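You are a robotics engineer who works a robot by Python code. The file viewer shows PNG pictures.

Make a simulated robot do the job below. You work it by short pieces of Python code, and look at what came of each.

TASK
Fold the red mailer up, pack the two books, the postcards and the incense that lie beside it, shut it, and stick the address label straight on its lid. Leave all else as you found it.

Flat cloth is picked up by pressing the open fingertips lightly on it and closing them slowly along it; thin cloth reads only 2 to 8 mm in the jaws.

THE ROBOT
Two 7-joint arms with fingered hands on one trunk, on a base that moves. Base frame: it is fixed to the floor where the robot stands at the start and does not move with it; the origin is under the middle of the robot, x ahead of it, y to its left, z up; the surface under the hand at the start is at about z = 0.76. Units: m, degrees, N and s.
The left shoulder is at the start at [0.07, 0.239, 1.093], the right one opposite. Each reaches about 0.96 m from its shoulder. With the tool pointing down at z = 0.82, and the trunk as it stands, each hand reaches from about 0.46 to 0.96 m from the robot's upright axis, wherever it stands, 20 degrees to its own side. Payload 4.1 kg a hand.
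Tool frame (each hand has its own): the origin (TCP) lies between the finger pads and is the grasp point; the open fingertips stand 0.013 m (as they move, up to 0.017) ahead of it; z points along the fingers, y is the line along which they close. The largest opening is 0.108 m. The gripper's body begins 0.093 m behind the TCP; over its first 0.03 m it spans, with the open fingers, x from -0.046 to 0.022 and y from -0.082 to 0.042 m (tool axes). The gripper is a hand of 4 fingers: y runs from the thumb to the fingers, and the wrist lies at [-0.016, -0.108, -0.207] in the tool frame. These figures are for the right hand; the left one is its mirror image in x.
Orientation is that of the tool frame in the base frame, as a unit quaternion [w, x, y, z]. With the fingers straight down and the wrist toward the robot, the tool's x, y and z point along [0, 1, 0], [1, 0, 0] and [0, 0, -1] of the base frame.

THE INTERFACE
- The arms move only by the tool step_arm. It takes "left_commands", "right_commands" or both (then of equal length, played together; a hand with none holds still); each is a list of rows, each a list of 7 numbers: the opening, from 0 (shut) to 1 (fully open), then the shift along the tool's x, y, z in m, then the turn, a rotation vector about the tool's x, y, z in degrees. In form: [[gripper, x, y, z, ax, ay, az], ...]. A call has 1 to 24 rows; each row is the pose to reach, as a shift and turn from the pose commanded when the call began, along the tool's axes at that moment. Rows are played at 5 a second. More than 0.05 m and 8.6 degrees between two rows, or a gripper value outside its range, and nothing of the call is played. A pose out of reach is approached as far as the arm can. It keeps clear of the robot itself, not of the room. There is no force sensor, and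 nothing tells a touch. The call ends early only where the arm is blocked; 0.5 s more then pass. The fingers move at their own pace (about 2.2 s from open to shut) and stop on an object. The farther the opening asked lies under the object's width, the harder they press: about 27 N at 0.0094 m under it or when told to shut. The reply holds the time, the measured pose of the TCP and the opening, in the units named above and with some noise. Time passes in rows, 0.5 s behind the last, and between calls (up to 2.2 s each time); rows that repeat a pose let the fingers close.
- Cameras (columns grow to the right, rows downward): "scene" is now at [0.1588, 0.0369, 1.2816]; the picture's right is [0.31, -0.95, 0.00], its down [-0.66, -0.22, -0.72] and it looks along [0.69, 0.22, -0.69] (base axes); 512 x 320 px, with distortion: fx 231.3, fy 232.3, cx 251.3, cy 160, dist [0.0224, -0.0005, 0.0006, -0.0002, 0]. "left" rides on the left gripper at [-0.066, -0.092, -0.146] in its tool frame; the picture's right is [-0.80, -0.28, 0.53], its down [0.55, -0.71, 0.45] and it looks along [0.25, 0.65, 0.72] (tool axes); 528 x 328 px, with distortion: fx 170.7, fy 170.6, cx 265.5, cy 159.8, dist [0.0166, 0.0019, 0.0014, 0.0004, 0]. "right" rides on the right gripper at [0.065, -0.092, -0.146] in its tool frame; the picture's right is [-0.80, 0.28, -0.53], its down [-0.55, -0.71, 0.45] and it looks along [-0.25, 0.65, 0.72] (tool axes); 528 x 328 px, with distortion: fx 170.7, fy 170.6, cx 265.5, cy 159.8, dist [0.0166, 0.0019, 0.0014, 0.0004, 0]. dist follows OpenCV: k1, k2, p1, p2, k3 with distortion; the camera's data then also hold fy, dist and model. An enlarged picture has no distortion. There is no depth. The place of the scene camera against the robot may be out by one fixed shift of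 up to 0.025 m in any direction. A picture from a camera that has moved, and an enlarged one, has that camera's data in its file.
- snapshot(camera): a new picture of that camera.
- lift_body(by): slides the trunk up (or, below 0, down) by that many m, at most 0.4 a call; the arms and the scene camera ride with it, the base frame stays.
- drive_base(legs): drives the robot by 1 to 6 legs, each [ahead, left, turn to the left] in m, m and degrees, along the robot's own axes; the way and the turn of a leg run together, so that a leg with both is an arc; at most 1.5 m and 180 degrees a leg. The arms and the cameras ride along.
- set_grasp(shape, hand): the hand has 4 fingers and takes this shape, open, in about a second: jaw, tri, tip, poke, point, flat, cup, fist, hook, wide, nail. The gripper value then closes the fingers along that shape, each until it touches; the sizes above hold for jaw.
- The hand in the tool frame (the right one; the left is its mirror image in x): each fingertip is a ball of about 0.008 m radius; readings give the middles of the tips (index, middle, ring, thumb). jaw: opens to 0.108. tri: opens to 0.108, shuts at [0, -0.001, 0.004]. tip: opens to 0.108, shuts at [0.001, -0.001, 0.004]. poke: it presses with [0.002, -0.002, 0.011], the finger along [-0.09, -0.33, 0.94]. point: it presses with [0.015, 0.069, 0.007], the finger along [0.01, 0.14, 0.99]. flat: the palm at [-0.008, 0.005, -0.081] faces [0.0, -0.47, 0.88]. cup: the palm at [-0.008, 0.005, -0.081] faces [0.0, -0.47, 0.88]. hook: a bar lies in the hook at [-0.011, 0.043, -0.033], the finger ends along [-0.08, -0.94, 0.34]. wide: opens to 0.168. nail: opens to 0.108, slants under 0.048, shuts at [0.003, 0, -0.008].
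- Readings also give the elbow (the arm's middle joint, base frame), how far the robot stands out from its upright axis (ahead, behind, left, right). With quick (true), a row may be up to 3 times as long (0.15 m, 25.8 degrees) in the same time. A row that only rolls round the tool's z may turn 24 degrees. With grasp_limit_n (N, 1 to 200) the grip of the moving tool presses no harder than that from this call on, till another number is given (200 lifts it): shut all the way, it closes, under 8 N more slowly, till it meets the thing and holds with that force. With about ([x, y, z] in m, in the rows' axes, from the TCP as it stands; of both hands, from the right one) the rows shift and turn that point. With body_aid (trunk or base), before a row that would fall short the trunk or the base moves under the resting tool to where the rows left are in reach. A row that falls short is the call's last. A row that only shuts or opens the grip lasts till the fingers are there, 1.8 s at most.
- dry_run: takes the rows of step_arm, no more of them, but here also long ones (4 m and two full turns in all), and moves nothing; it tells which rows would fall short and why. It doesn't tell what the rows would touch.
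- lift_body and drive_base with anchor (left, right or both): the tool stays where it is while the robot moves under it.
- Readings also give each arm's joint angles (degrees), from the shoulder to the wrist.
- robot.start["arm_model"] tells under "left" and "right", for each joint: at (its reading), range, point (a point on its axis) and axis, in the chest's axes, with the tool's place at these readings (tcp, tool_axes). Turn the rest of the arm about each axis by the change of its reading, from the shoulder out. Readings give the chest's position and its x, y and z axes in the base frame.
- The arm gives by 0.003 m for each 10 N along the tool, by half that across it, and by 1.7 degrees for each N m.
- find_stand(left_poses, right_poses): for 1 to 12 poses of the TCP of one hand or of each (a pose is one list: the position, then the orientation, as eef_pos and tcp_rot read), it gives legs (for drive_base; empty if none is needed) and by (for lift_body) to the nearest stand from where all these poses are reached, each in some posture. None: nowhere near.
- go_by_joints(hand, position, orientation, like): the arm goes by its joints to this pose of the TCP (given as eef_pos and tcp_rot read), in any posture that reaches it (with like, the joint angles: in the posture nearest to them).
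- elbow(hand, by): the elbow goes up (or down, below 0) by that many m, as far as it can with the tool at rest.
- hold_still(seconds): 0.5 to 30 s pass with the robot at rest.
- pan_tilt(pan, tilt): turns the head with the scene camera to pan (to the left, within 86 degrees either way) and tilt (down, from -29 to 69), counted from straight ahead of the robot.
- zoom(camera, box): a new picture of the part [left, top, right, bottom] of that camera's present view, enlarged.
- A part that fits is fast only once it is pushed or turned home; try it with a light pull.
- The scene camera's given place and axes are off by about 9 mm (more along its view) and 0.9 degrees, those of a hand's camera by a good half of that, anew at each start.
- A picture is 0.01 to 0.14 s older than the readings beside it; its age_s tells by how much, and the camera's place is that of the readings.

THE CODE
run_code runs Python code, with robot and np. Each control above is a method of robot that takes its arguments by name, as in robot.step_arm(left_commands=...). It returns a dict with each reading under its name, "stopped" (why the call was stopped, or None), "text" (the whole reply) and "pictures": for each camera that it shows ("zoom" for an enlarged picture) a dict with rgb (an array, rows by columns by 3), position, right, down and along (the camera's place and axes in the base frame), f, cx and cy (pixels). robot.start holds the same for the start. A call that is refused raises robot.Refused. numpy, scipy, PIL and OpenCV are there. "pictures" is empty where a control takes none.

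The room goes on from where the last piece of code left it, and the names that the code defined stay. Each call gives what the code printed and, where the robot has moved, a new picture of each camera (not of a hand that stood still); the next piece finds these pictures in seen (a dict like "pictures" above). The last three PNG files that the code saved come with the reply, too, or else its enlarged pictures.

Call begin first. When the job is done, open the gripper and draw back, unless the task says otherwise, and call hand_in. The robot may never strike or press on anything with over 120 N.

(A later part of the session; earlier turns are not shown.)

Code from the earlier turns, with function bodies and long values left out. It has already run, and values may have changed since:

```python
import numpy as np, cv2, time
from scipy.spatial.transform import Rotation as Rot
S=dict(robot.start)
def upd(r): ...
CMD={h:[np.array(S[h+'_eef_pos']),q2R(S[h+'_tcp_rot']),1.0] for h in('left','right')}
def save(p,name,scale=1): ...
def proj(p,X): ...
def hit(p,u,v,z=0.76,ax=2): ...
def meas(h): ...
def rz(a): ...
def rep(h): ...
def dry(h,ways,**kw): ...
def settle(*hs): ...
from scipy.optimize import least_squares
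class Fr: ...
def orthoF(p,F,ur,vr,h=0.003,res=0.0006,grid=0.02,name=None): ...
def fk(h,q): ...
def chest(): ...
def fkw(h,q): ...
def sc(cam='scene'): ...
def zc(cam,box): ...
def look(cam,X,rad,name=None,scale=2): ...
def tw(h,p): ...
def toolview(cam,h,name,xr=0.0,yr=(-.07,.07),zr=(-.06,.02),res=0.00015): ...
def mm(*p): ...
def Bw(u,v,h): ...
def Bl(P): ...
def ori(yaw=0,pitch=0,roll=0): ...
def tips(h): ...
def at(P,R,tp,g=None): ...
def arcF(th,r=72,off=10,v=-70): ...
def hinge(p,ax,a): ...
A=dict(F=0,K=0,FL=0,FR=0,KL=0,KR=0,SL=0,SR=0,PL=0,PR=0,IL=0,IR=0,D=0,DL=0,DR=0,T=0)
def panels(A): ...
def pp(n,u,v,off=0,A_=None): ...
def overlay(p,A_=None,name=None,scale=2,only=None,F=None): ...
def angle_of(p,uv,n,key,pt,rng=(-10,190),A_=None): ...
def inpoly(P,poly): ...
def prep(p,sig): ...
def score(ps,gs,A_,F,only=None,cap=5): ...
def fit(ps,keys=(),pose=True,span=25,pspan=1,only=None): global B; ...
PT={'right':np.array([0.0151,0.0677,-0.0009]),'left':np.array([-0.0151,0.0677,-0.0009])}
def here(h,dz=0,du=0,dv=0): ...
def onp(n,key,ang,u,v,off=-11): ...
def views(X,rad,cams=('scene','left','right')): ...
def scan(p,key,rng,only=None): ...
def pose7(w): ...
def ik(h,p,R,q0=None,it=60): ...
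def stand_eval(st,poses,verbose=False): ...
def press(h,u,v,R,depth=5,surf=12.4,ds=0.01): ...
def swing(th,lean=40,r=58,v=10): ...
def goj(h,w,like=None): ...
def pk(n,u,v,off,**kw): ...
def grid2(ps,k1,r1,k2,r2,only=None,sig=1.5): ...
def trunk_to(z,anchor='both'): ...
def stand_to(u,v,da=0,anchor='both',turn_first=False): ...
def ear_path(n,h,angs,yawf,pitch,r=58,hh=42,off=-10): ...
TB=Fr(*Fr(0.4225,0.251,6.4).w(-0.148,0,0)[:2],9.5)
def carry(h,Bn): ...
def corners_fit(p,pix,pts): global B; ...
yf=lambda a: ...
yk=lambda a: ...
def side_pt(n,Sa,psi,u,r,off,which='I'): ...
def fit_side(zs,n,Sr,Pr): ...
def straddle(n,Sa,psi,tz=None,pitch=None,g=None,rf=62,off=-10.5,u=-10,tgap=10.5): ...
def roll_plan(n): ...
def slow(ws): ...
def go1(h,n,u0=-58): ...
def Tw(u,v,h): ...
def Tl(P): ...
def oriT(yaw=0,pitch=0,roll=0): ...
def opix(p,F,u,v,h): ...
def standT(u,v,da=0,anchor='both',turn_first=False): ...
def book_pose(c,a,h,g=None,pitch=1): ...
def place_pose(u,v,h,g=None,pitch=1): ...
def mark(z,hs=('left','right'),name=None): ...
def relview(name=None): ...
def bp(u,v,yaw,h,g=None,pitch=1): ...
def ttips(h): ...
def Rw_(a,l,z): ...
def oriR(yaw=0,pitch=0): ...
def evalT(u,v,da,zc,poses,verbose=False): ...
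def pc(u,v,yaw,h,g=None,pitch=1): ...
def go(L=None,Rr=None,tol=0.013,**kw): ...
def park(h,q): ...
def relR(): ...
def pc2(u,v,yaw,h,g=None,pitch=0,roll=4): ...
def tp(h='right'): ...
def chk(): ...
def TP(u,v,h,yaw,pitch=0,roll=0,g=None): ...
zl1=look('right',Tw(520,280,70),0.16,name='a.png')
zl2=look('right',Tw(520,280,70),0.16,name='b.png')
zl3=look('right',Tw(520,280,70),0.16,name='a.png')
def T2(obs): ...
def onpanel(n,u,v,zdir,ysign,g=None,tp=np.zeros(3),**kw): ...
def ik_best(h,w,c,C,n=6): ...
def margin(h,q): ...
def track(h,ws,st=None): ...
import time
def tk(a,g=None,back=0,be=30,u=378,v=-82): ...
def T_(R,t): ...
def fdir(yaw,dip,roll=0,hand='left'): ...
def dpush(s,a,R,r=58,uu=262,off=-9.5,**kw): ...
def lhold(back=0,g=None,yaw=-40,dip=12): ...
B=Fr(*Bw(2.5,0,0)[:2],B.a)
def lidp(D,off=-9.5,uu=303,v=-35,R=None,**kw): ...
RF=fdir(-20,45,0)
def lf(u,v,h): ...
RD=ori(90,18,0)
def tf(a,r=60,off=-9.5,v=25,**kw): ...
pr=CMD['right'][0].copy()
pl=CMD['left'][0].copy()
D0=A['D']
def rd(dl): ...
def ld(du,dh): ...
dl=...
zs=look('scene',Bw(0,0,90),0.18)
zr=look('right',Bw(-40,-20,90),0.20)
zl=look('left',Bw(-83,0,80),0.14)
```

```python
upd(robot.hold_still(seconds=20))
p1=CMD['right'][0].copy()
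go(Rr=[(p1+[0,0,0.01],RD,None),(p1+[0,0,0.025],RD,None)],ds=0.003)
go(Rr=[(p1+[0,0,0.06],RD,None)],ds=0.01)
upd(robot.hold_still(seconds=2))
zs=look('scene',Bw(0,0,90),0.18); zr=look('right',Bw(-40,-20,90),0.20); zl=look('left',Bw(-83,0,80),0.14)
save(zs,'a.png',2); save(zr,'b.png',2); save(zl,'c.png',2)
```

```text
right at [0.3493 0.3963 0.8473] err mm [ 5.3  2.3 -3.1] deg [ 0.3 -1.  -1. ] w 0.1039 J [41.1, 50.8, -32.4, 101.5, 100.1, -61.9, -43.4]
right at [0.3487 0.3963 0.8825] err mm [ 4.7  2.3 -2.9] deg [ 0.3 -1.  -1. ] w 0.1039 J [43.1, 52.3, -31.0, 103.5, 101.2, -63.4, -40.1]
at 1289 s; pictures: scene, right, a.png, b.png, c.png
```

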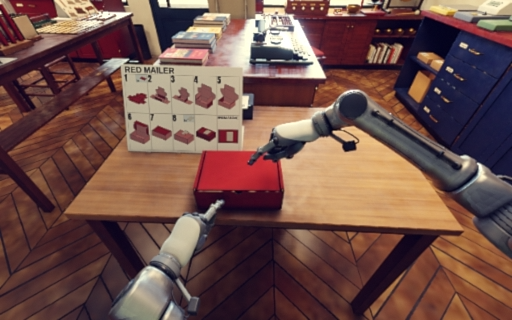

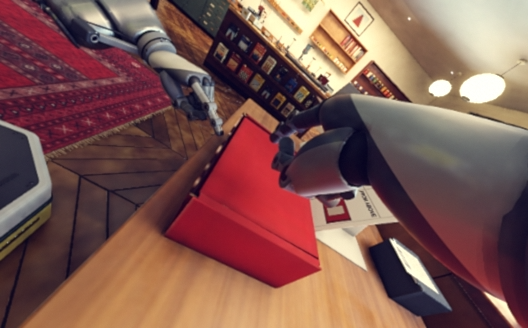

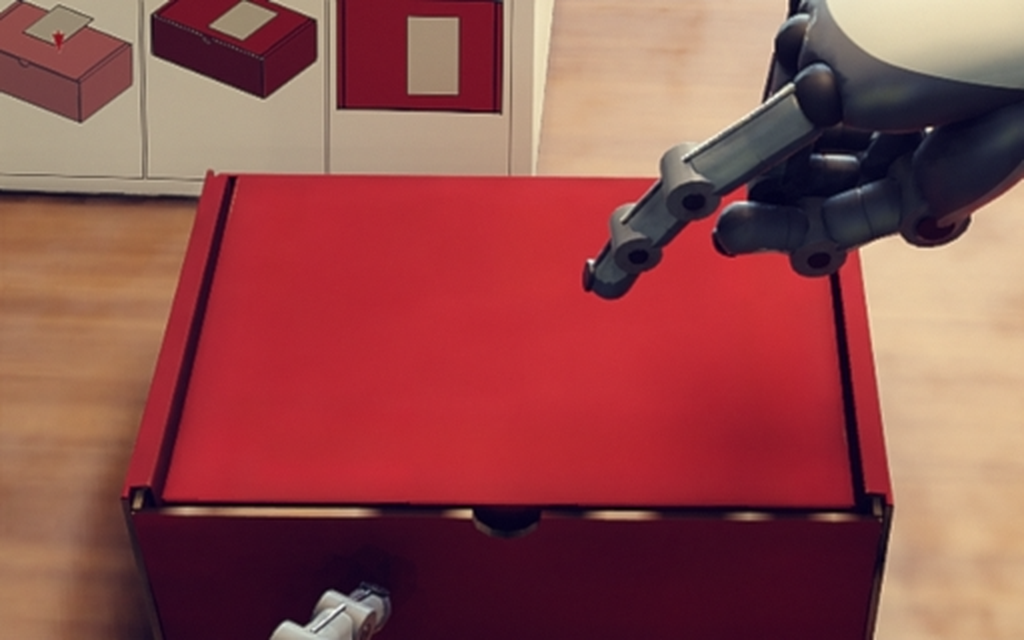

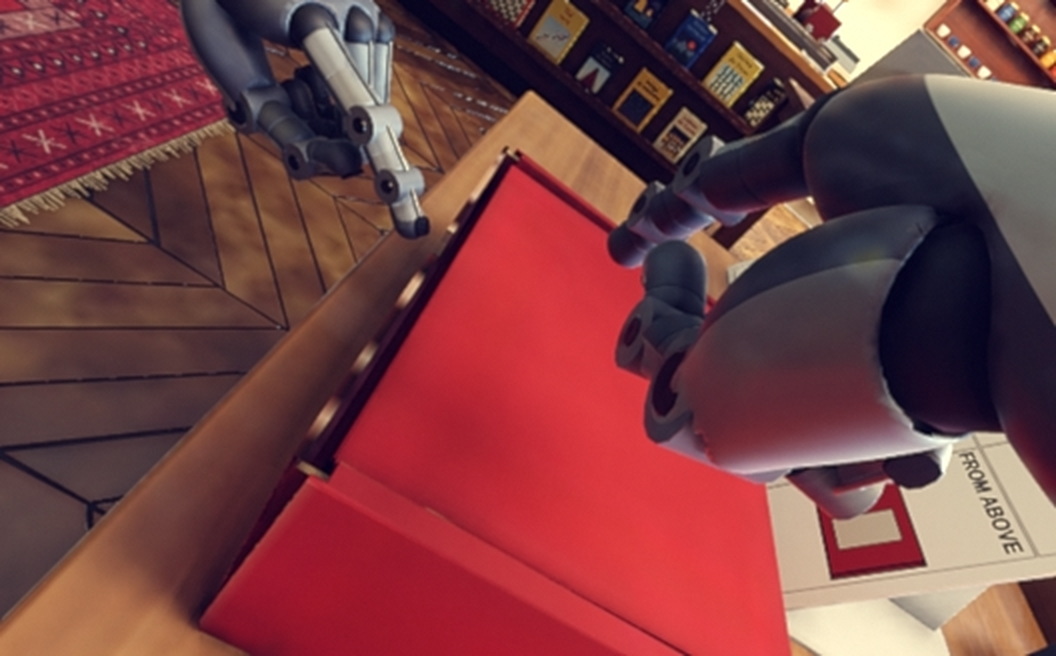

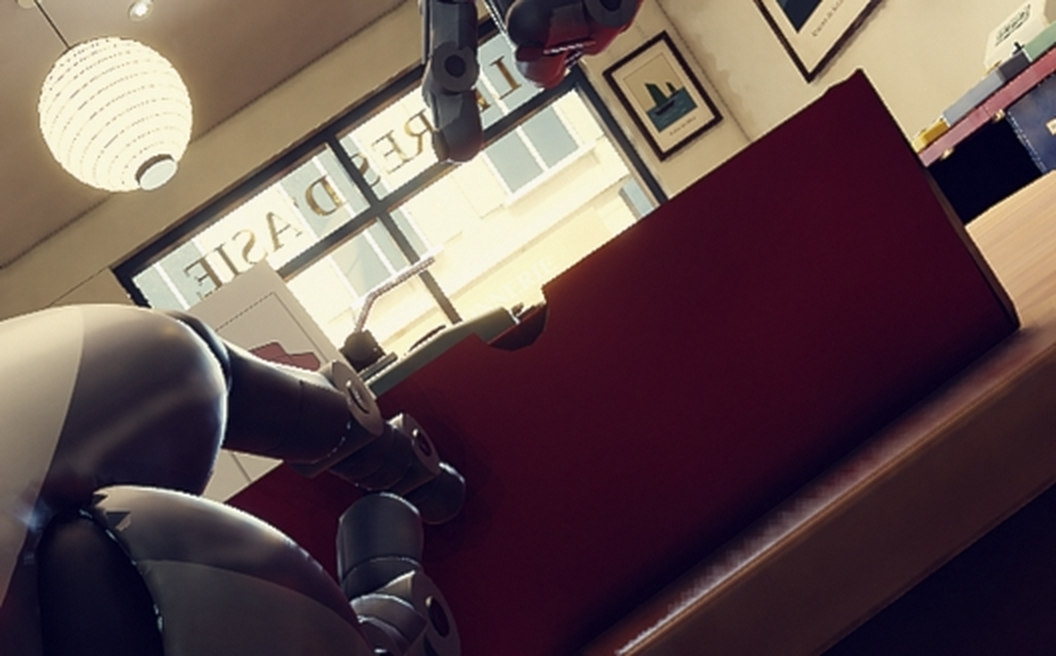

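```python
go(L=[lf(-150,100,90),lf(-140,260,200)],Rr=[at((-20,-150,180),RD,np.array(PT['right'])),at((0,-260,190),RD,np.array(PT['right']))],ds=0.03)
settle('left','right')
A.update(K=88.5,D=93,T=88)
zs=look('scene',Bw(0,0,60),0.20); overlay(zs,name='a.png',only=['D','F','PL','PR'])
zc_=look('scene',Tw(318,310,55),0.07,name='b.png')
def labR(psi,p,up=True):
    R=TB.R@B.R.T@fdir(psi,p,0)
    return R if up else R@rz(180)
P=Tw(508,256,80)
t0=time.time()
for up,psi,p in [(True,45,28),(False,30,0),(False,40,0),(False,45,5)]:
    R=labR(psi,p,up); ws=[(P-R[:,2]*0.06,R,None),(P,R,None),(P+Tw(0,-160,30)-Tw(0,0,0),R,None)]
    out=[]
    for st in [(-400,100,20,1.05),(-360,0,40,1.05),(-400,200,10,1.1),(-420,0,30,1.1)]:
        m,qs=track('right',ws,st); out.append((round(m),None if qs is None else np.round(qs[1]).astype(int).tolist()))
    print(up,psi,p,out)
print(time.time()-t0)
```

```text
left at [0.1185 0.7426 0.9144] err mm [ 2.3 -0.8  2.9] deg [-0.2  0.1 -0.2] w 0.0 J [-4.9, 53.1, -20.1, 136.5, 2.0, -25.7, 45.0]
right at [0.4352 0.1828 0.9262] err mm [ 0.1 -0.6 -2. ] deg [ 0.2 -0.9 -1.1] w 0.1039 J [42.5, 64.4, -19.0, 79.0, 119.7, -84.9, -64.8]
True 45 28 [(44, [43, 21, -25, 67, 19, 1, 17]), (50, [26, 27, -6, 77, -45, -2, 73]), (42, [55, 31, -60, 62, 73, 20, -9]), (37, [42, 18, -16, 57, 24, 6, 3])]
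False 30 0 [(49, [74, 42, -86, 79, 31, -41, -104]), (31, [63, 61, -78, 97, 24, -56, -93]), (53, [73, 36, -90, 73, 29, -31, -106]), (48, [69, 39, -83, 68, 27, -40, -102])]
False 40 0 [(50, [77, 45, -93, 79, 36, -28, -110]), (33, [64, 65, -81, 97, 25, -43, -99]), (38, [78, 39, -101, 71, 34, -15, -108]), (49, [71, 43, -89, 69, 32, -28, -107])]
False 45 5 [(39, [84, 46, -100, 79, 55, -24, -124]), (42, [70, 66, -74, 79, -116, 37, 38]), (28, [72, 36, -78, 48, -77, 29, -20]), (47, [77, 44, -97, 69, 50, -24, -119])]
6.83818507194519
at 1292 s; pictures: scene, right, left, a.png, b.png
```

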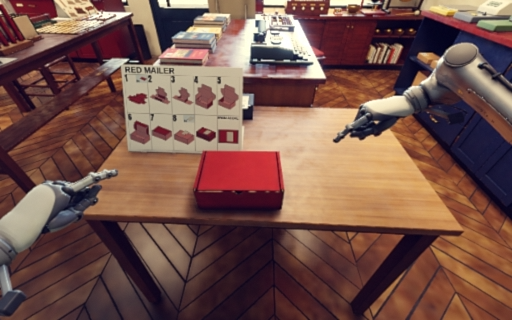

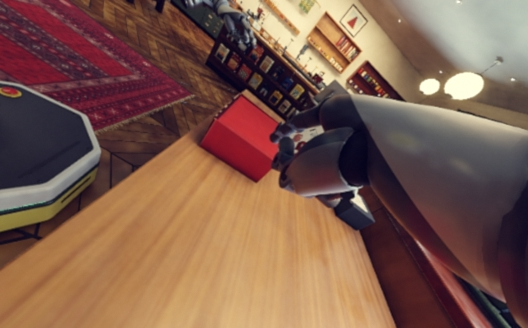

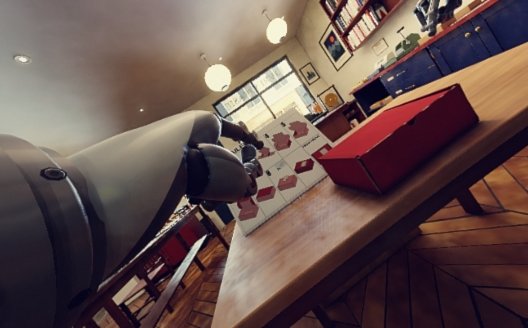

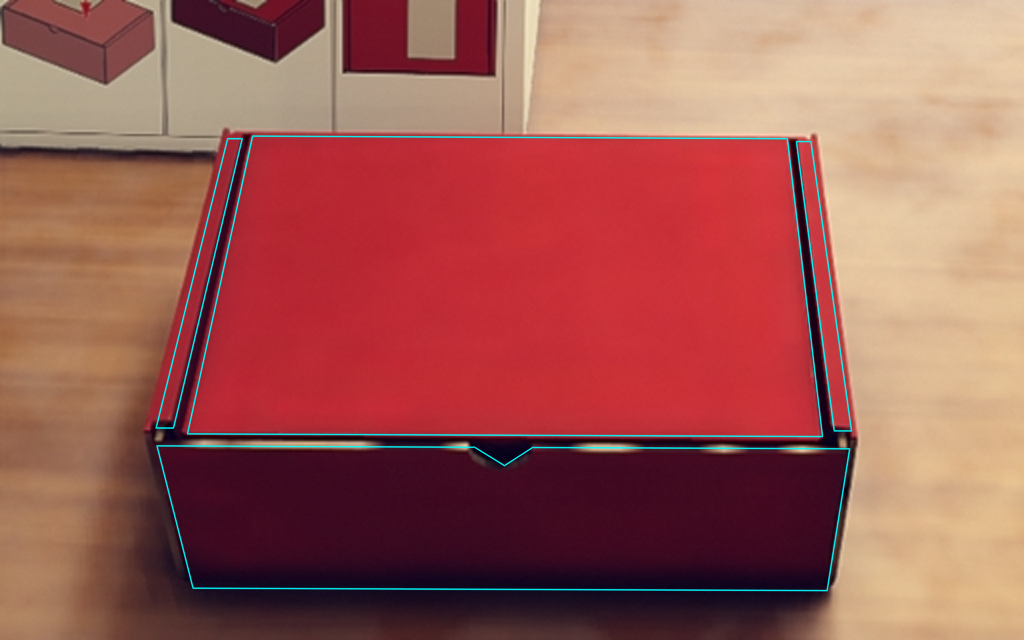

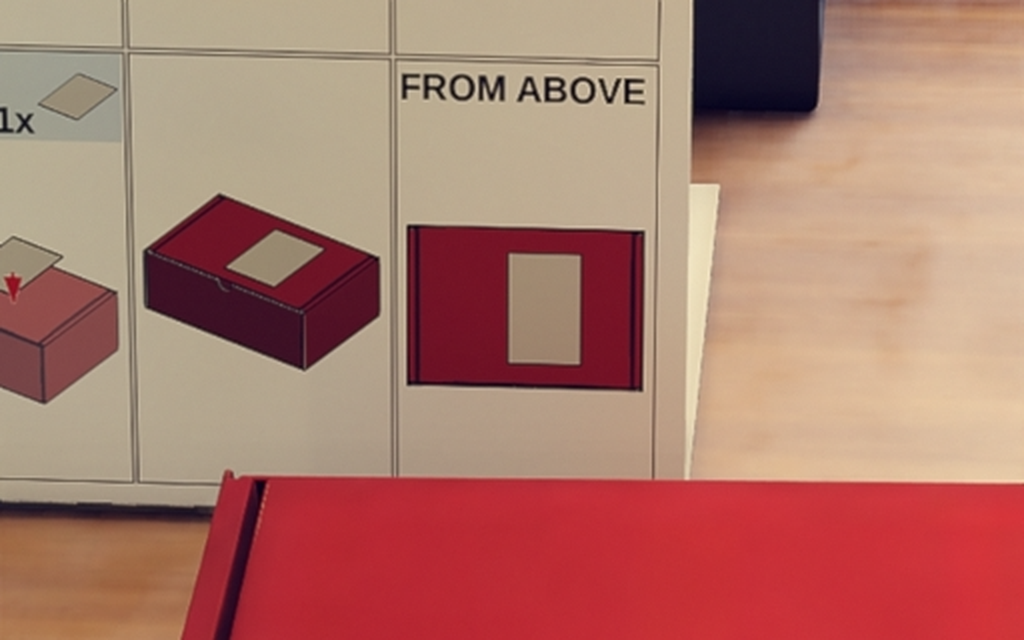

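```python
upd(robot.set_grasp(shape='tri',hand='right')); CMD['right'][2]=1; settle('right')
print(S['right_fingertips'])
RLb=labR(32,0,False)
m,qs=track('right',[(Tw(335,40,230),RLb,None),(Tw(440,215,85),RLb,None),(Tw(507,258,80),RLb,None)],(-400,200,10,S['chest position'][2])); print(m,np.round(qs))
go(Rr=[(CMD['right'][0]+[-0.02,0,0.07],None,None)],ds=0.03)
goj('right',(Tw(170,0,250),RLb),[70,50,-85,90,28,-45,-100])
print(np.round(Tl(CMD['right'][0])),np.round(Tl(CMD['left'][0])))
```

```text
[[0.0095, 0.0587, 0.0038], [-0.0098, 0.0614, 0.0046], [-0.0268, -0.0082, -0.0606], [-0.0068, -0.0607, 0.002]]
28.840179184154408 [[  60.   80.  -60.  110. -117.   38.   36.]
 [  63.   44.  -66.   77. -135.   35.   39.]
 [  72.   33.  -79.   52. -115.   23.   25.]]
right at [0.4148 0.1856 0.9965] err mm [-0.7  1.1  0. ] deg [-0.1 -0.1  0.1] w 0.1047 J [44.0, 68.8, -15.8, 85.5, 122.9, -86.0, -57.1]
right at [0.4445 0.2614 1.0102] err mm [0. 0. 0.] deg [0. 0. 0.] w 0.1047 J [67.6, 90.8, -84.8, 127.0, 31.2, -29.4, -110.6]
[171.  -1. 250.] [-71. 527. 154.]
at 1298 s; pictures: scene, right
```

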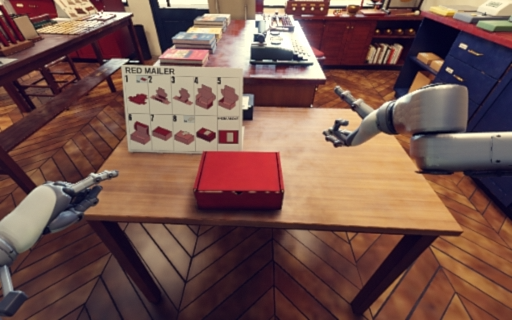

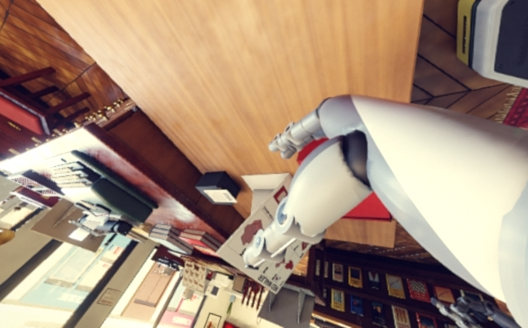

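```python
print(np.round(Tl(S['left_elbow'])),np.round(Tl(S['right_elbow'])))
standT(-400,200,10,anchor=None); print(np.round(Tl(CMD['right'][0])),np.round(Tl(CMD['left'][0])))
def lab(back=0,g=None,u=507,v=259,h=80,R=None):
    R=RLb if R is None else R
    return (Tw(u,v,h)-R[:,2]*back/1000,R,g)
r=dry('right',[(Tw(410,150,130),RLb,0.25),lab(70),lab(0),lab(0,h=100),(Tw(480,120,130),RLb,0)])
```

```text
[-590.  746.  135.] [-243. -342.  446.]
robot in B [-518.  -26.    0.] 7.9 chest 1.1363
[331.  -8. 250.] [ 90. 519. 154.]
every row is in reach
right fingertips at the last pose, as now bent (base frame): [[0.739, 0.427, 0.831], [0.725, 0.442, 0.828], [0.666, 0.413, 0.898], [0.726, 0.439, 0.951]]
at 1300 s; pictures: scene, right, left
```

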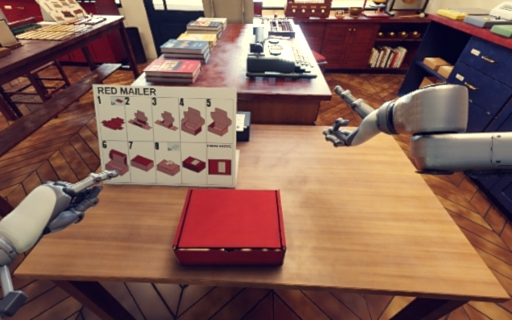

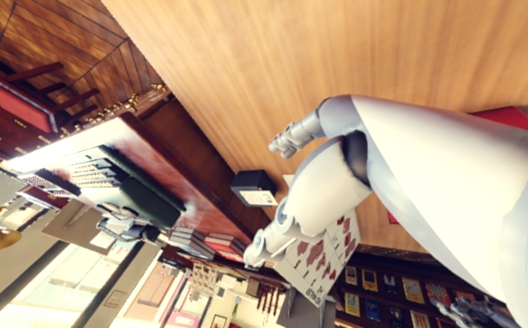

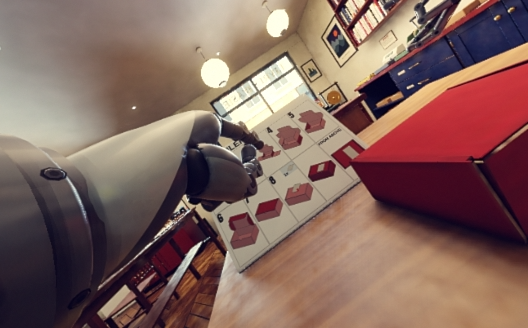

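```python
go(Rr=[(Tw(410,130,140),RLb,0.25),lab(100,h=90)],ds=0.025); settle('right')
za=look('right',Tw(520,270,80),0.10,name='a.png')
go(Rr=[lab(50,0.25)],ds=0.015); settle('right')
zb=look('right',Tw(520,270,80),0.09,name='b.png')
zs=look('scene',Tw(480,230,80),0.14,name='c.png'); tp()
```

```text
right at [0.6581 0.5066 0.8503] err mm [ 0.3 -0.8  0.3] deg [ 0.   0.  -0.3] w 0.0253 J [61.4, 48.0, -83.2, 94.9, 15.6, -38.5, -102.7]
right at [0.6941 0.5423 0.8395] err mm [-1.2  1.8 -0.5] deg [0.  0.1 0.2] w 0.0259 J [64.5, 41.5, -84.9, 82.6, 19.8, -32.8, -105.6]
t 1305.8 w 0.0259 tips [[9.0, 20.5, 3.2], [-10.4, 20.7, 4.1], [-26.8, -8.2, -60.6], [-0.9, -22.6, 3.4]] h [59.0, 58.8, 87.7, 102.1] u [471.2, 461.7, 398.2, 466.1]
at 1306 s; pictures: scene, right, a.png, b.png, c.png
```

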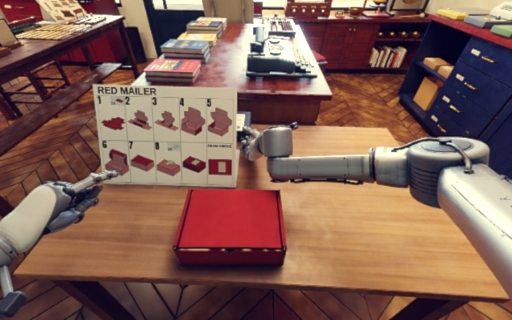

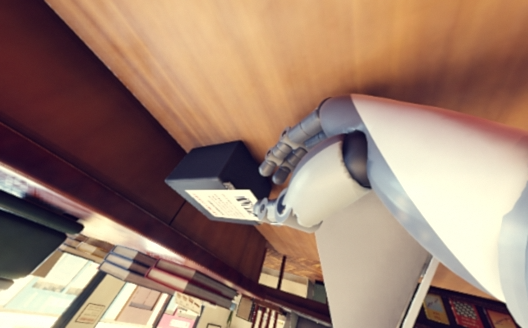

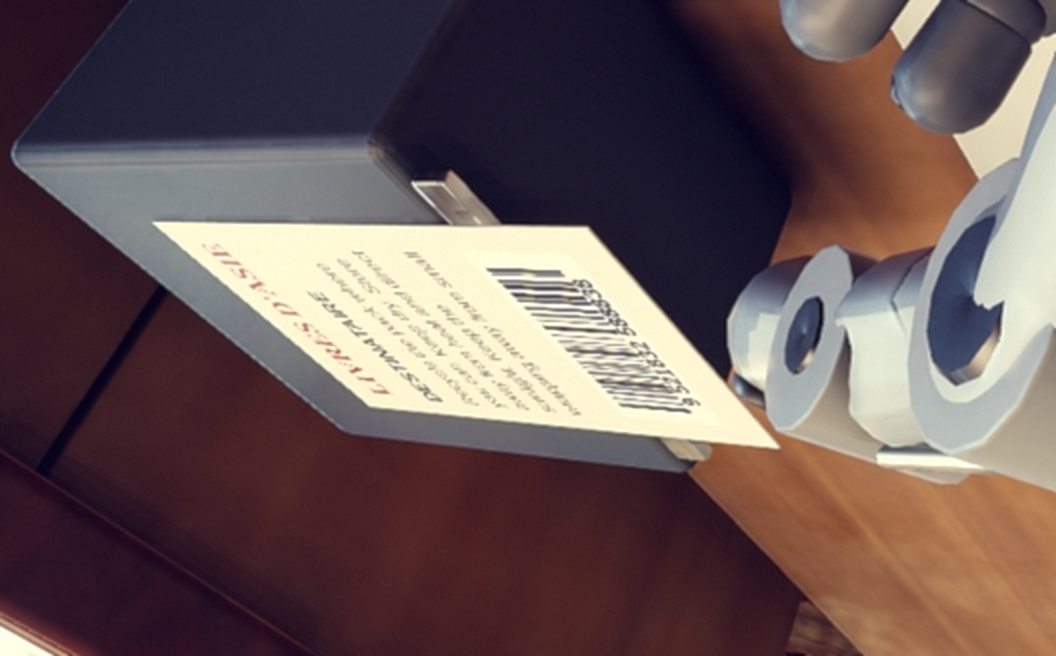

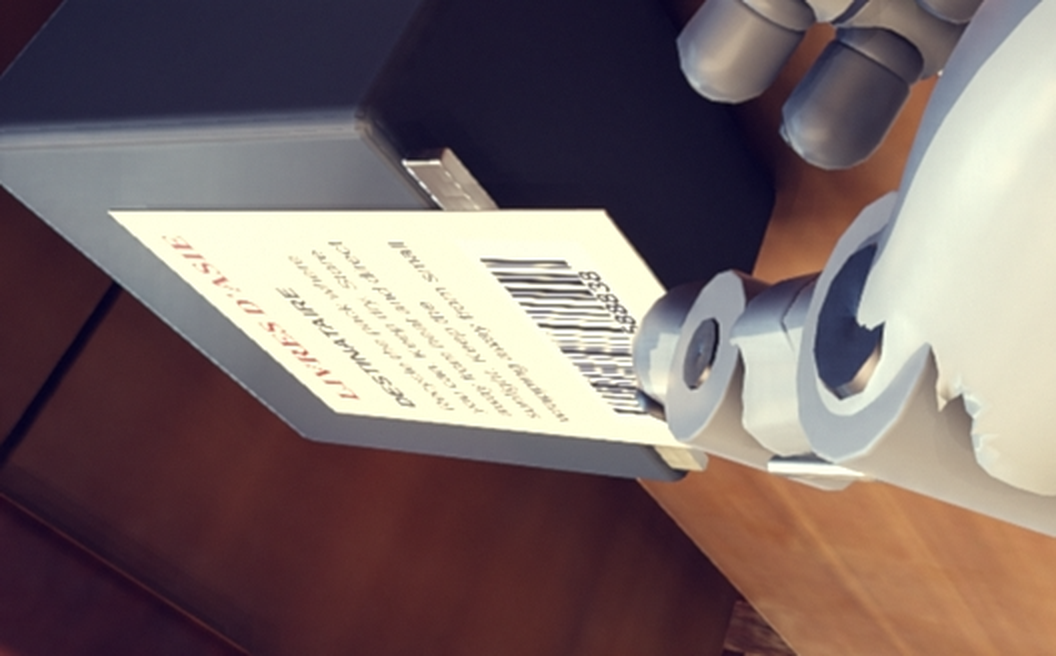

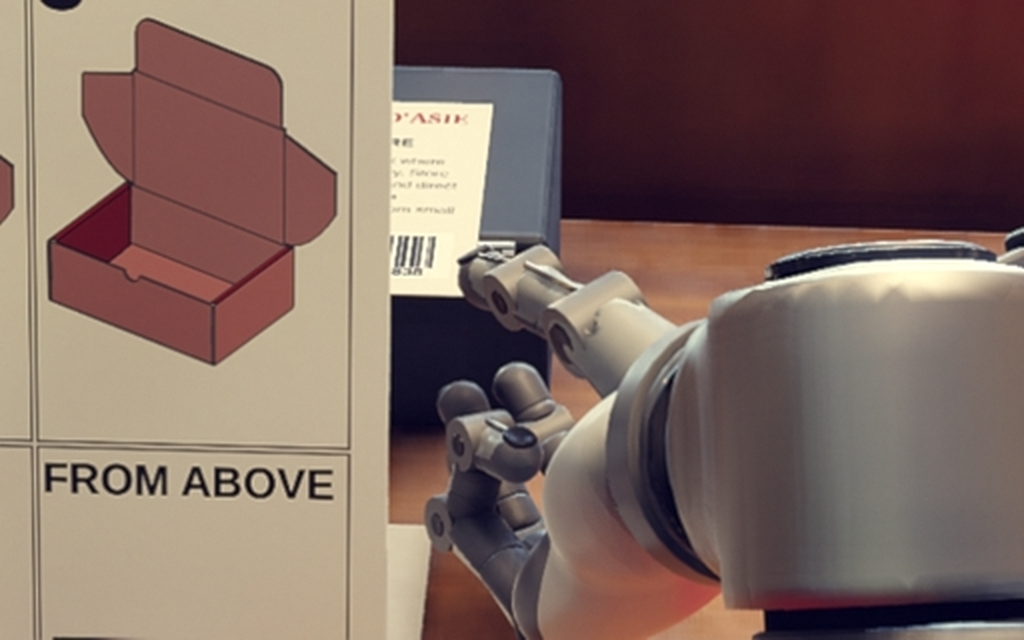

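```python
print('near right'); c1=T2([(za,587,227),(zb,604,210),(zl1,443,347),(zl2,454,320),(zl3,473,247)])
T2([(za,587,227),(zb,604,210)])
print('near left'); c2=T2([(za,780,448),(zl1,509,187),(zl2,522,192),(zl3,517,153)])
print('far right'); c3=T2([(za,153,222),(zb,107,211),(zs,493,104)])
print('far left'); c4=T2([(za,371,406),(zb,338,411),(zl1,801,371)])
print('bar'); T2([(za,447,181),(zb,440,158),(zl1,509,424)])
for p,u,v in [(za,587,227),(za,780,448),(za,153,222),(za,371,406),(zb,604,210),(zb,107,211),(zb,338,411),(zs,493,104)]:
    print(np.round(Tl(hit(p,(u+.5)/2-.5,(v+.5)/2-.5,0.76+0.080)),1))
```

```text
near right
[497.1 248.7  74.5] [3.6 4.6 1.1 3.  4.2]
[495.2 245.4  71.9] [0.5 0.5]
near left
[496.9 327.5  75.9] [5.  0.4 2.  3.1]
far right
[619.2 248.3  71.8] [1.9 1.6 3.2]
far left
[615.8 328.   71.8] [1.2 2.1 3.3]
bar
[523.1 237.1  69.7] [0.7 2.1 2.7]
[483.8 234.3  80. ]
[483.4 306.8  80. ]
[594.4 235.3  80. ]
[593.2 307.4  80. ]
[485.5 233.5  80. ]
[595.4 234.4  80. ]
[593.6 305.8  80. ]
[611.1 246.7  80. ]
at 1306 s; pictures: none, as the robot has not moved
```

```python
def camfix(p,x):
    q=dict(p); Rc=np.stack([p['right'],p['down'],p['along']],1)
    q['position']=np.array(p['position'])+Rc@x[:3]/1000
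    Rn=Rc@Rot.from_rotvec(np.radians(x[3:6])).as_matrix(); q['right'],q['down'],q['along']=Rn.T
    return q
obs=[(za,0,587,227),(za,1,780,448),(za,2,153,222),(za,3,371,406),(zb,0,604,210),(zb,2,107,211),(zb,3,338,411),
     (zl1,0,443,347),(zl2,0,454,320),(zl3,0,473,247),(zl1,1,509,187),(zl2,1,522,192),(zl3,1,517,153),(zl1,3,801,371)]
pT,RT=meas('right'); ft=np.array(S['right_fingertips'])
def corners(y):
    F=Fr(*Tw(y[0],y[1],0)[:2],TB.a+y[3]); return [F.w(a/1000,b/1000,y[2]/1000) for a,b in((0,0),(0,y[4]),(y[5],0),(y[5],y[4]))]
def res(x):
    cs=corners(x[6:]); r=[]
    for p,i,u,v in obs: r+=list(proj(camfix(p,x),cs[i])[0]*2+.5-[u,v])
    r+=list((proj(zs,cs[2])[0]*2+.5-[493,104])*0.3)
    for k,uv in((0,(727,52)),(1,(833,118))): r+=list((proj(camfix(zb,x),pT+RT@ft[k])[0]*2+.5-uv)*0.3)
    return np.r_[r,x[:3]/2,x[3:6]/0.3]
s=least_squares(res,[0,0,0,0,0,0,497,245,77,0,76,118]); print(np.round(s.x,2)); print(np.round(s.fun,1))
CX=s.x[:6].copy(); LAB=s.x[6:].copy()
```

```text
[ -2.74   3.42   3.92   0.05  -0.02   0.48 497.85 245.85  74.29  -0.29  77.4  115.47]
[-2.1 -1.9 -1.5 -1.3 -2.  -2.  -0.6  0.4  0.6  1.8  2.7  1.   0.9  3.   0.7 -2.7 -1.5  0.  -2.1 -0.4  1.1 -0.6 -1.2  1.3 -1.7  2.   3.2 -0.5  1.5
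  3.5  4.5 -0.9  3.9  1.1 -1.4  1.7  2.   0.2 -0.1  1.6]
at 1306 s; pictures: none, as the robot has not moved
```

```python
go(Rr=[lab(30,0.25,505,259.5,73.5),lab(0,0.25,505,259.5,73.5)],ds=0.008); tp(); print(np.round(ttips('right'),1))
zb2=look('right',Tw(520,270,75),0.09,name='b.png')
zs=look('scene',Tw(480,230,80),0.14,name='c.png')
```

```text
right at [0.7308 0.5716 0.8336] err mm [ 0.1 -2.2  0.1] deg [0.  0.1 0.2] w 0.0259 J [68.0, 34.8, -87.5, 69.7, 25.8, -26.9, -109.0]
t 1307.8 w 0.0259 tips [[9.0, 20.5, 3.2], [-10.4, 20.7, 4.1], [-26.8, -8.2, -60.6], [-0.9, -22.6, 3.4]] h [53.1, 52.9, 81.9, 96.2] u [512.2, 502.7, 439.2, 507.2]
[[512.2 251.4  53.1]
 [502.7 268.3  52.9]
 [439.2 247.7  81.9]
 [507.2 259.9  96.2]]
at 1308 s; pictures: scene, right, b.png, c.png
```

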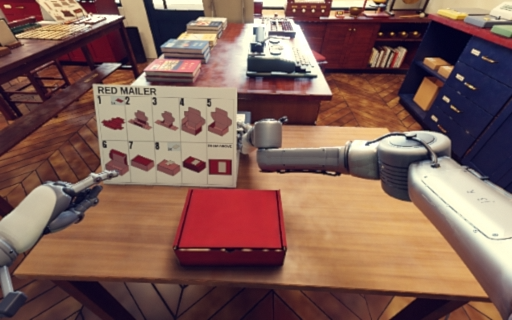

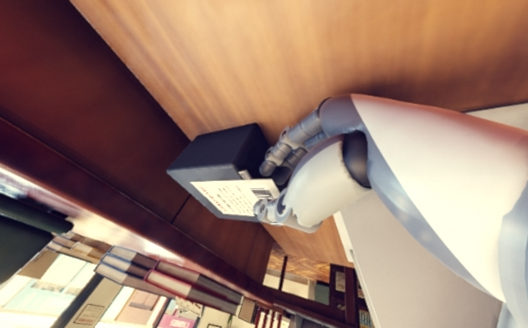

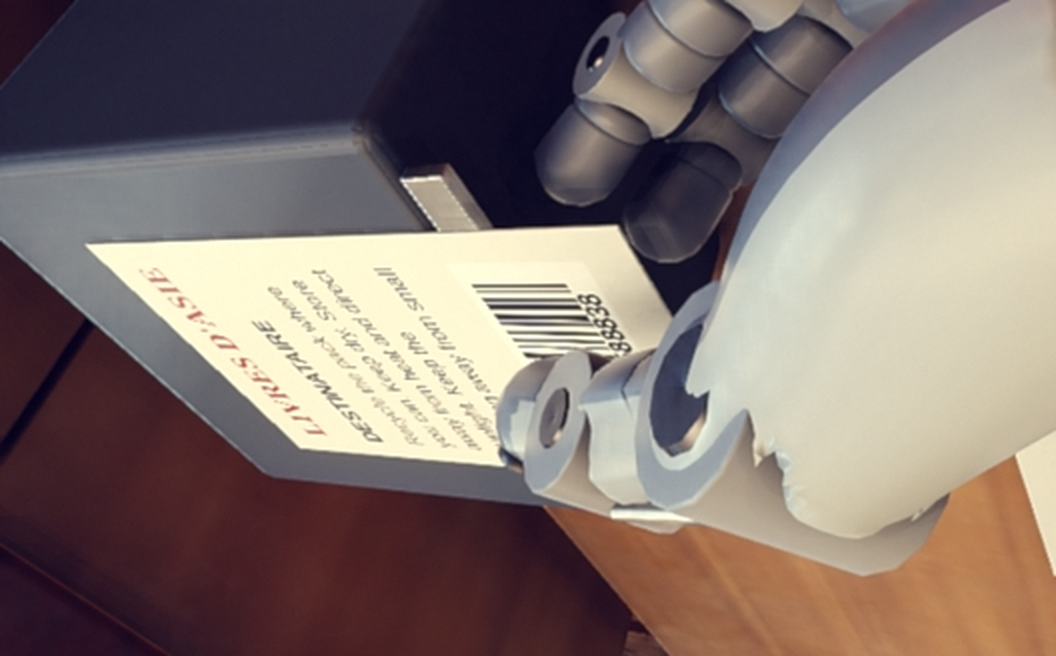

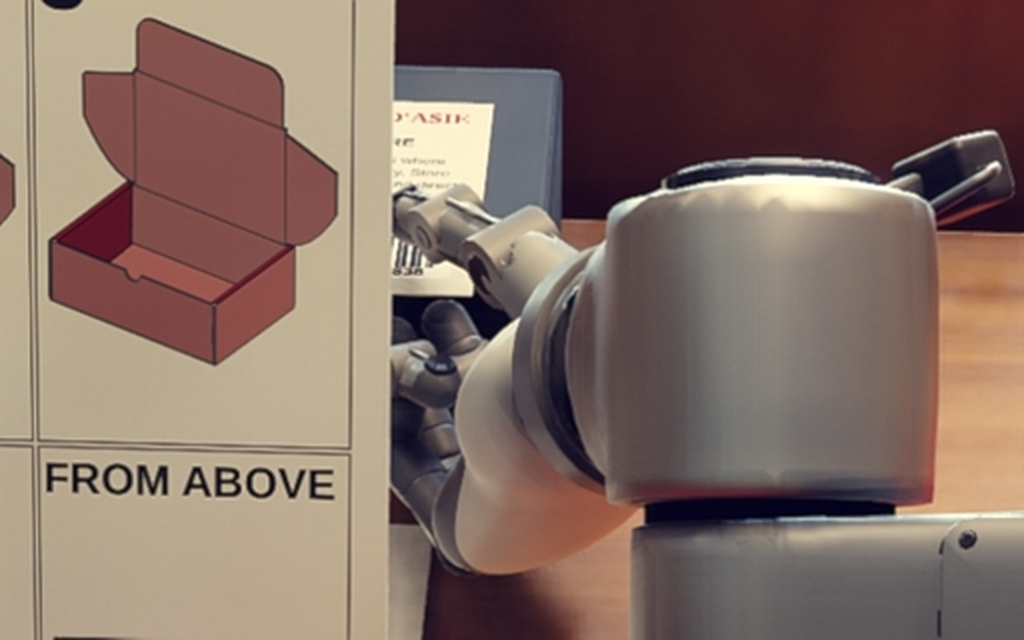

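```python
go(Rr=[lab(0,g,506,263,73.5) for g in (0.2,0.15,0.1,0.06,0.03,0.0)],grasp_limit_n=10); upd(robot.hold_still(seconds=1.0)); tp(); print(np.round(ttips('right'),1))
zb2=look('right',Tw(520,270,75),0.09,name='b.png')
```

```text
right at [0.7321 0.5785 0.8355] err mm [1.  1.1 2. ] deg [0.2 0.  0.4] w 0.0073 J [68.2, 34.2, -87.6, 69.0, 26.0, -26.8, -109.0]
t 1312.0 w 0.0046 tips [[7.9, 5.6, 3.0], [-10.5, 7.3, 1.6], [-27.1, -4.0, -71.1], [0.7, -6.4, 2.2]] h [69.8, 68.1, 79.3, 81.8] u [513.7, 502.7, 432.3, 509.1]
[[513.7 258.4  69.8]
 [502.7 273.2  68.1]
 [432.3 248.4  79.3]
 [509.1 264.   81.8]]
at 1312 s; pictures: scene, right, b.png
```

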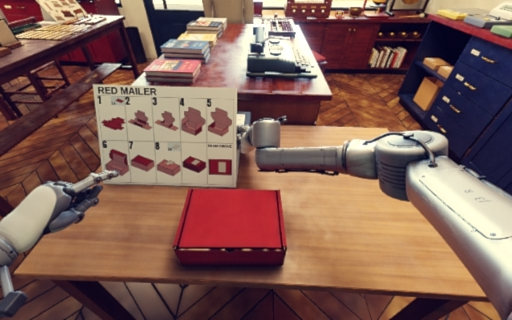

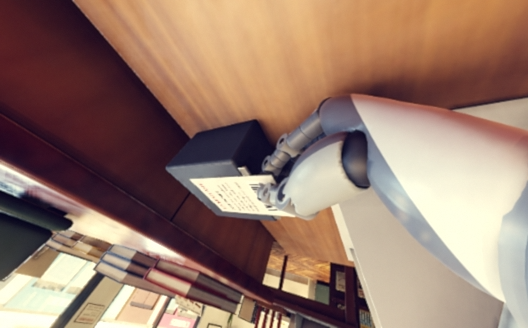

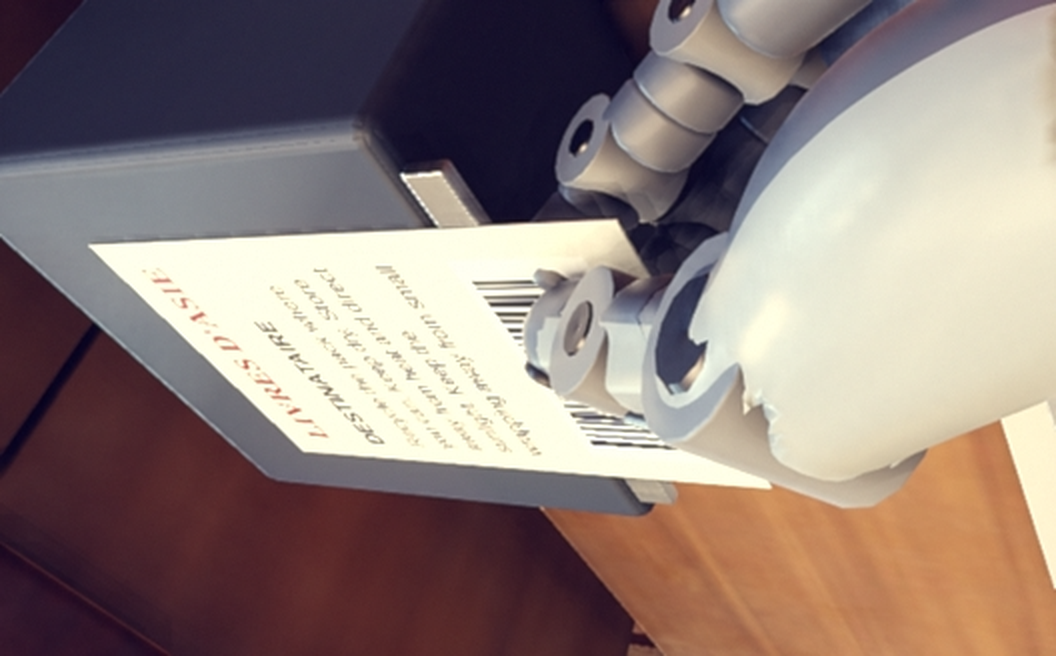

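```python
go(Rr=[lab(0,0.0,505,263,79),lab(0,0.0,504,263,86)],ds=0.002); tp()
zb2=look('right',Tw(540,270,80),0.10,name='b.png')
zs=look('scene',Tw(520,250,80),0.10,name='c.png')
```

```text
right at [0.7294 0.5754 0.845 ] err mm [ 0.3 -1.7 -1. ] deg [0.  0.4 0.2] w 0.0033 J [69.2, 35.4, -88.0, 71.4, 27.1, -28.0, -108.8]
t 1313.9 w 0.0033 tips [[9.1, 12.1, 4.6], [-9.3, 7.1, 1.8], [-27.1, -4.0, -71.1], [2.0, -4.1, 2.6]] h [72.8, 77.9, 89.5, 89.1] u [512.7, 500.5, 429.4, 507.3]
at 1314 s; pictures: scene, right, b.png, c.png
```

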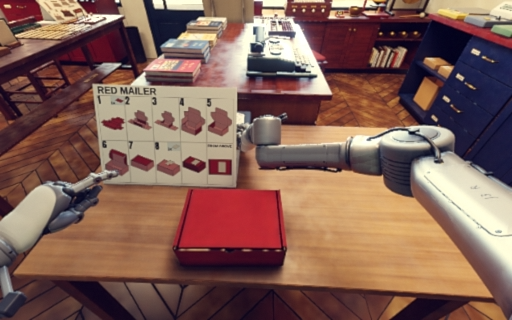

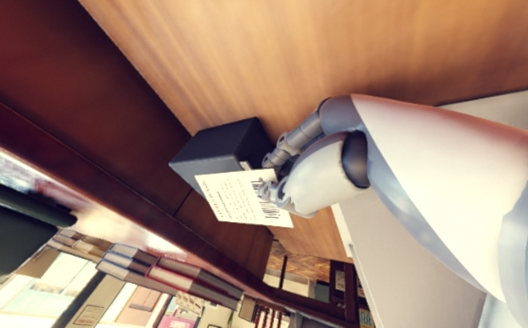

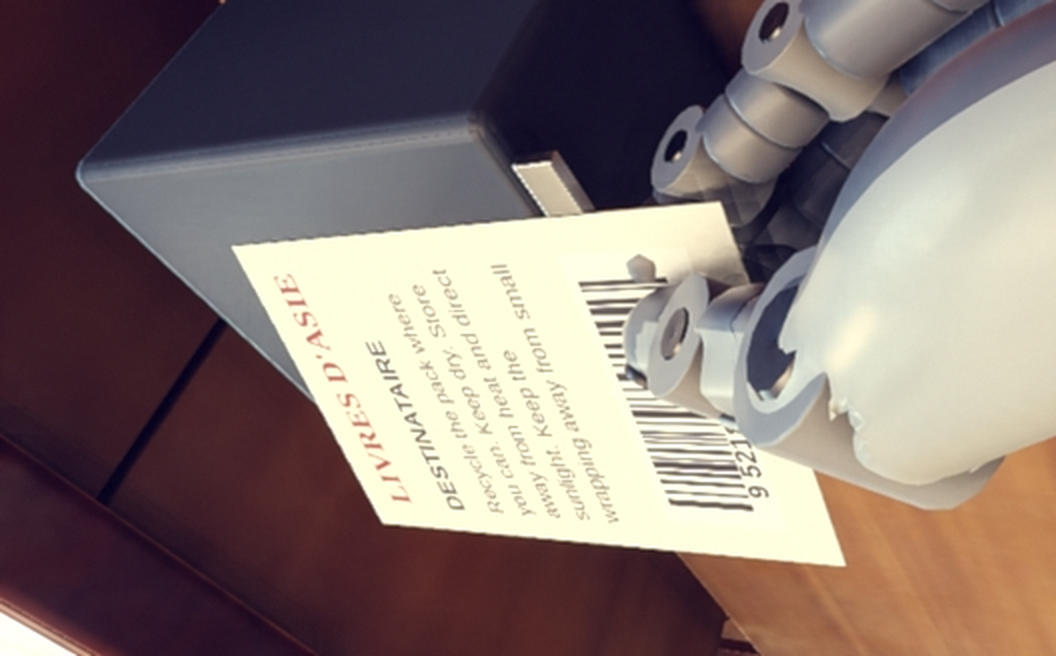

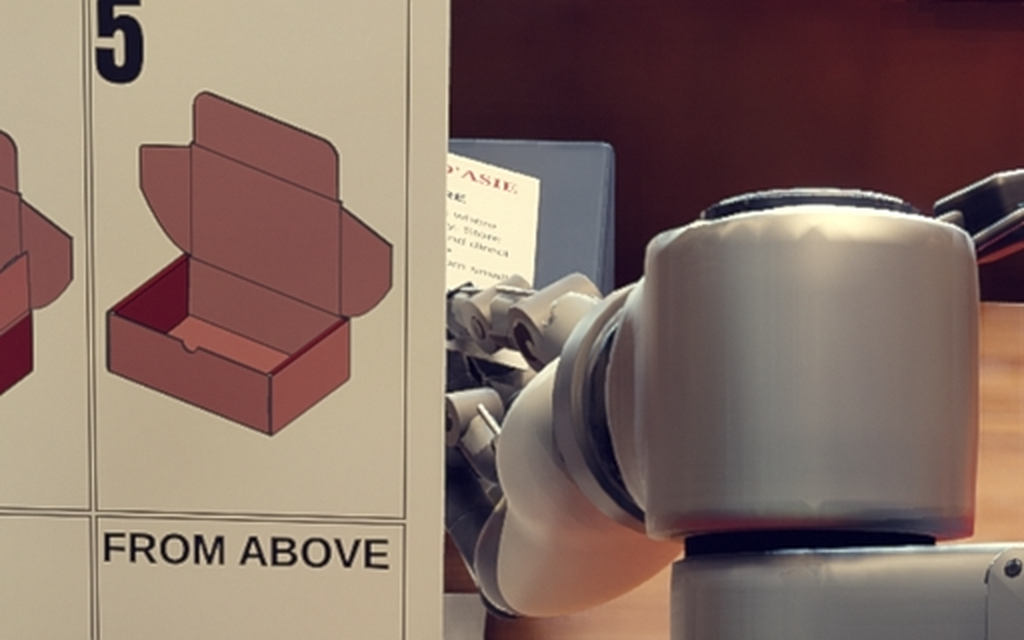

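```python
go(Rr=[lab(0,0.0,503,260,115)],ds=0.005); tp()
zb2=look('right',Tw(540,270,110),0.11,name='a.png')
go(Rr=[lab(0,0.0,497,160,130),lab(0,0.0,480,110,150)],ds=0.012); tp()
zb3=look('right',Tw(520,120,150),0.11,name='b.png')
zs=look('scene',Tw(520,160,110),0.17,name='c.png')
```

```text
right at [0.7295 0.573  0.876 ] err mm [ 0.9 -1.   1. ] deg [0.  0.1 0.2] w 0.0031 J [72.2, 37.9, -88.8, 75.1, 29.7, -29.6, -109.0]
t 1315.6 w 0.0031 tips [[9.5, 13.2, 5.4], [-10.2, 6.1, 2.6], [-27.1, -4.0, -71.1], [2.4, -1.4, 0.7]] h [102.8, 109.9, 120.1, 117.4] u [513.3, 500.5, 429.1, 505.6]
right at [0.7321 0.4209 0.9109] err mm [ 1.4 -1.3  0.9] deg [-0.   0.2  0.3] w 0.0031 J [69.6, 59.2, -88.6, 92.0, 30.4, -25.2, -111.6]
t 1318.9 w 0.0031 tips [[9.5, 13.2, 5.4], [-10.2, 6.1, 2.6], [-27.1, -4.0, -71.1], [1.8, -1.5, 0.4]] h [137.7, 144.8, 155.1, 152.4] u [490.8, 477.9, 406.6, 482.5]
at 1319 s; pictures: scene, right, a.png, b.png, c.png
```

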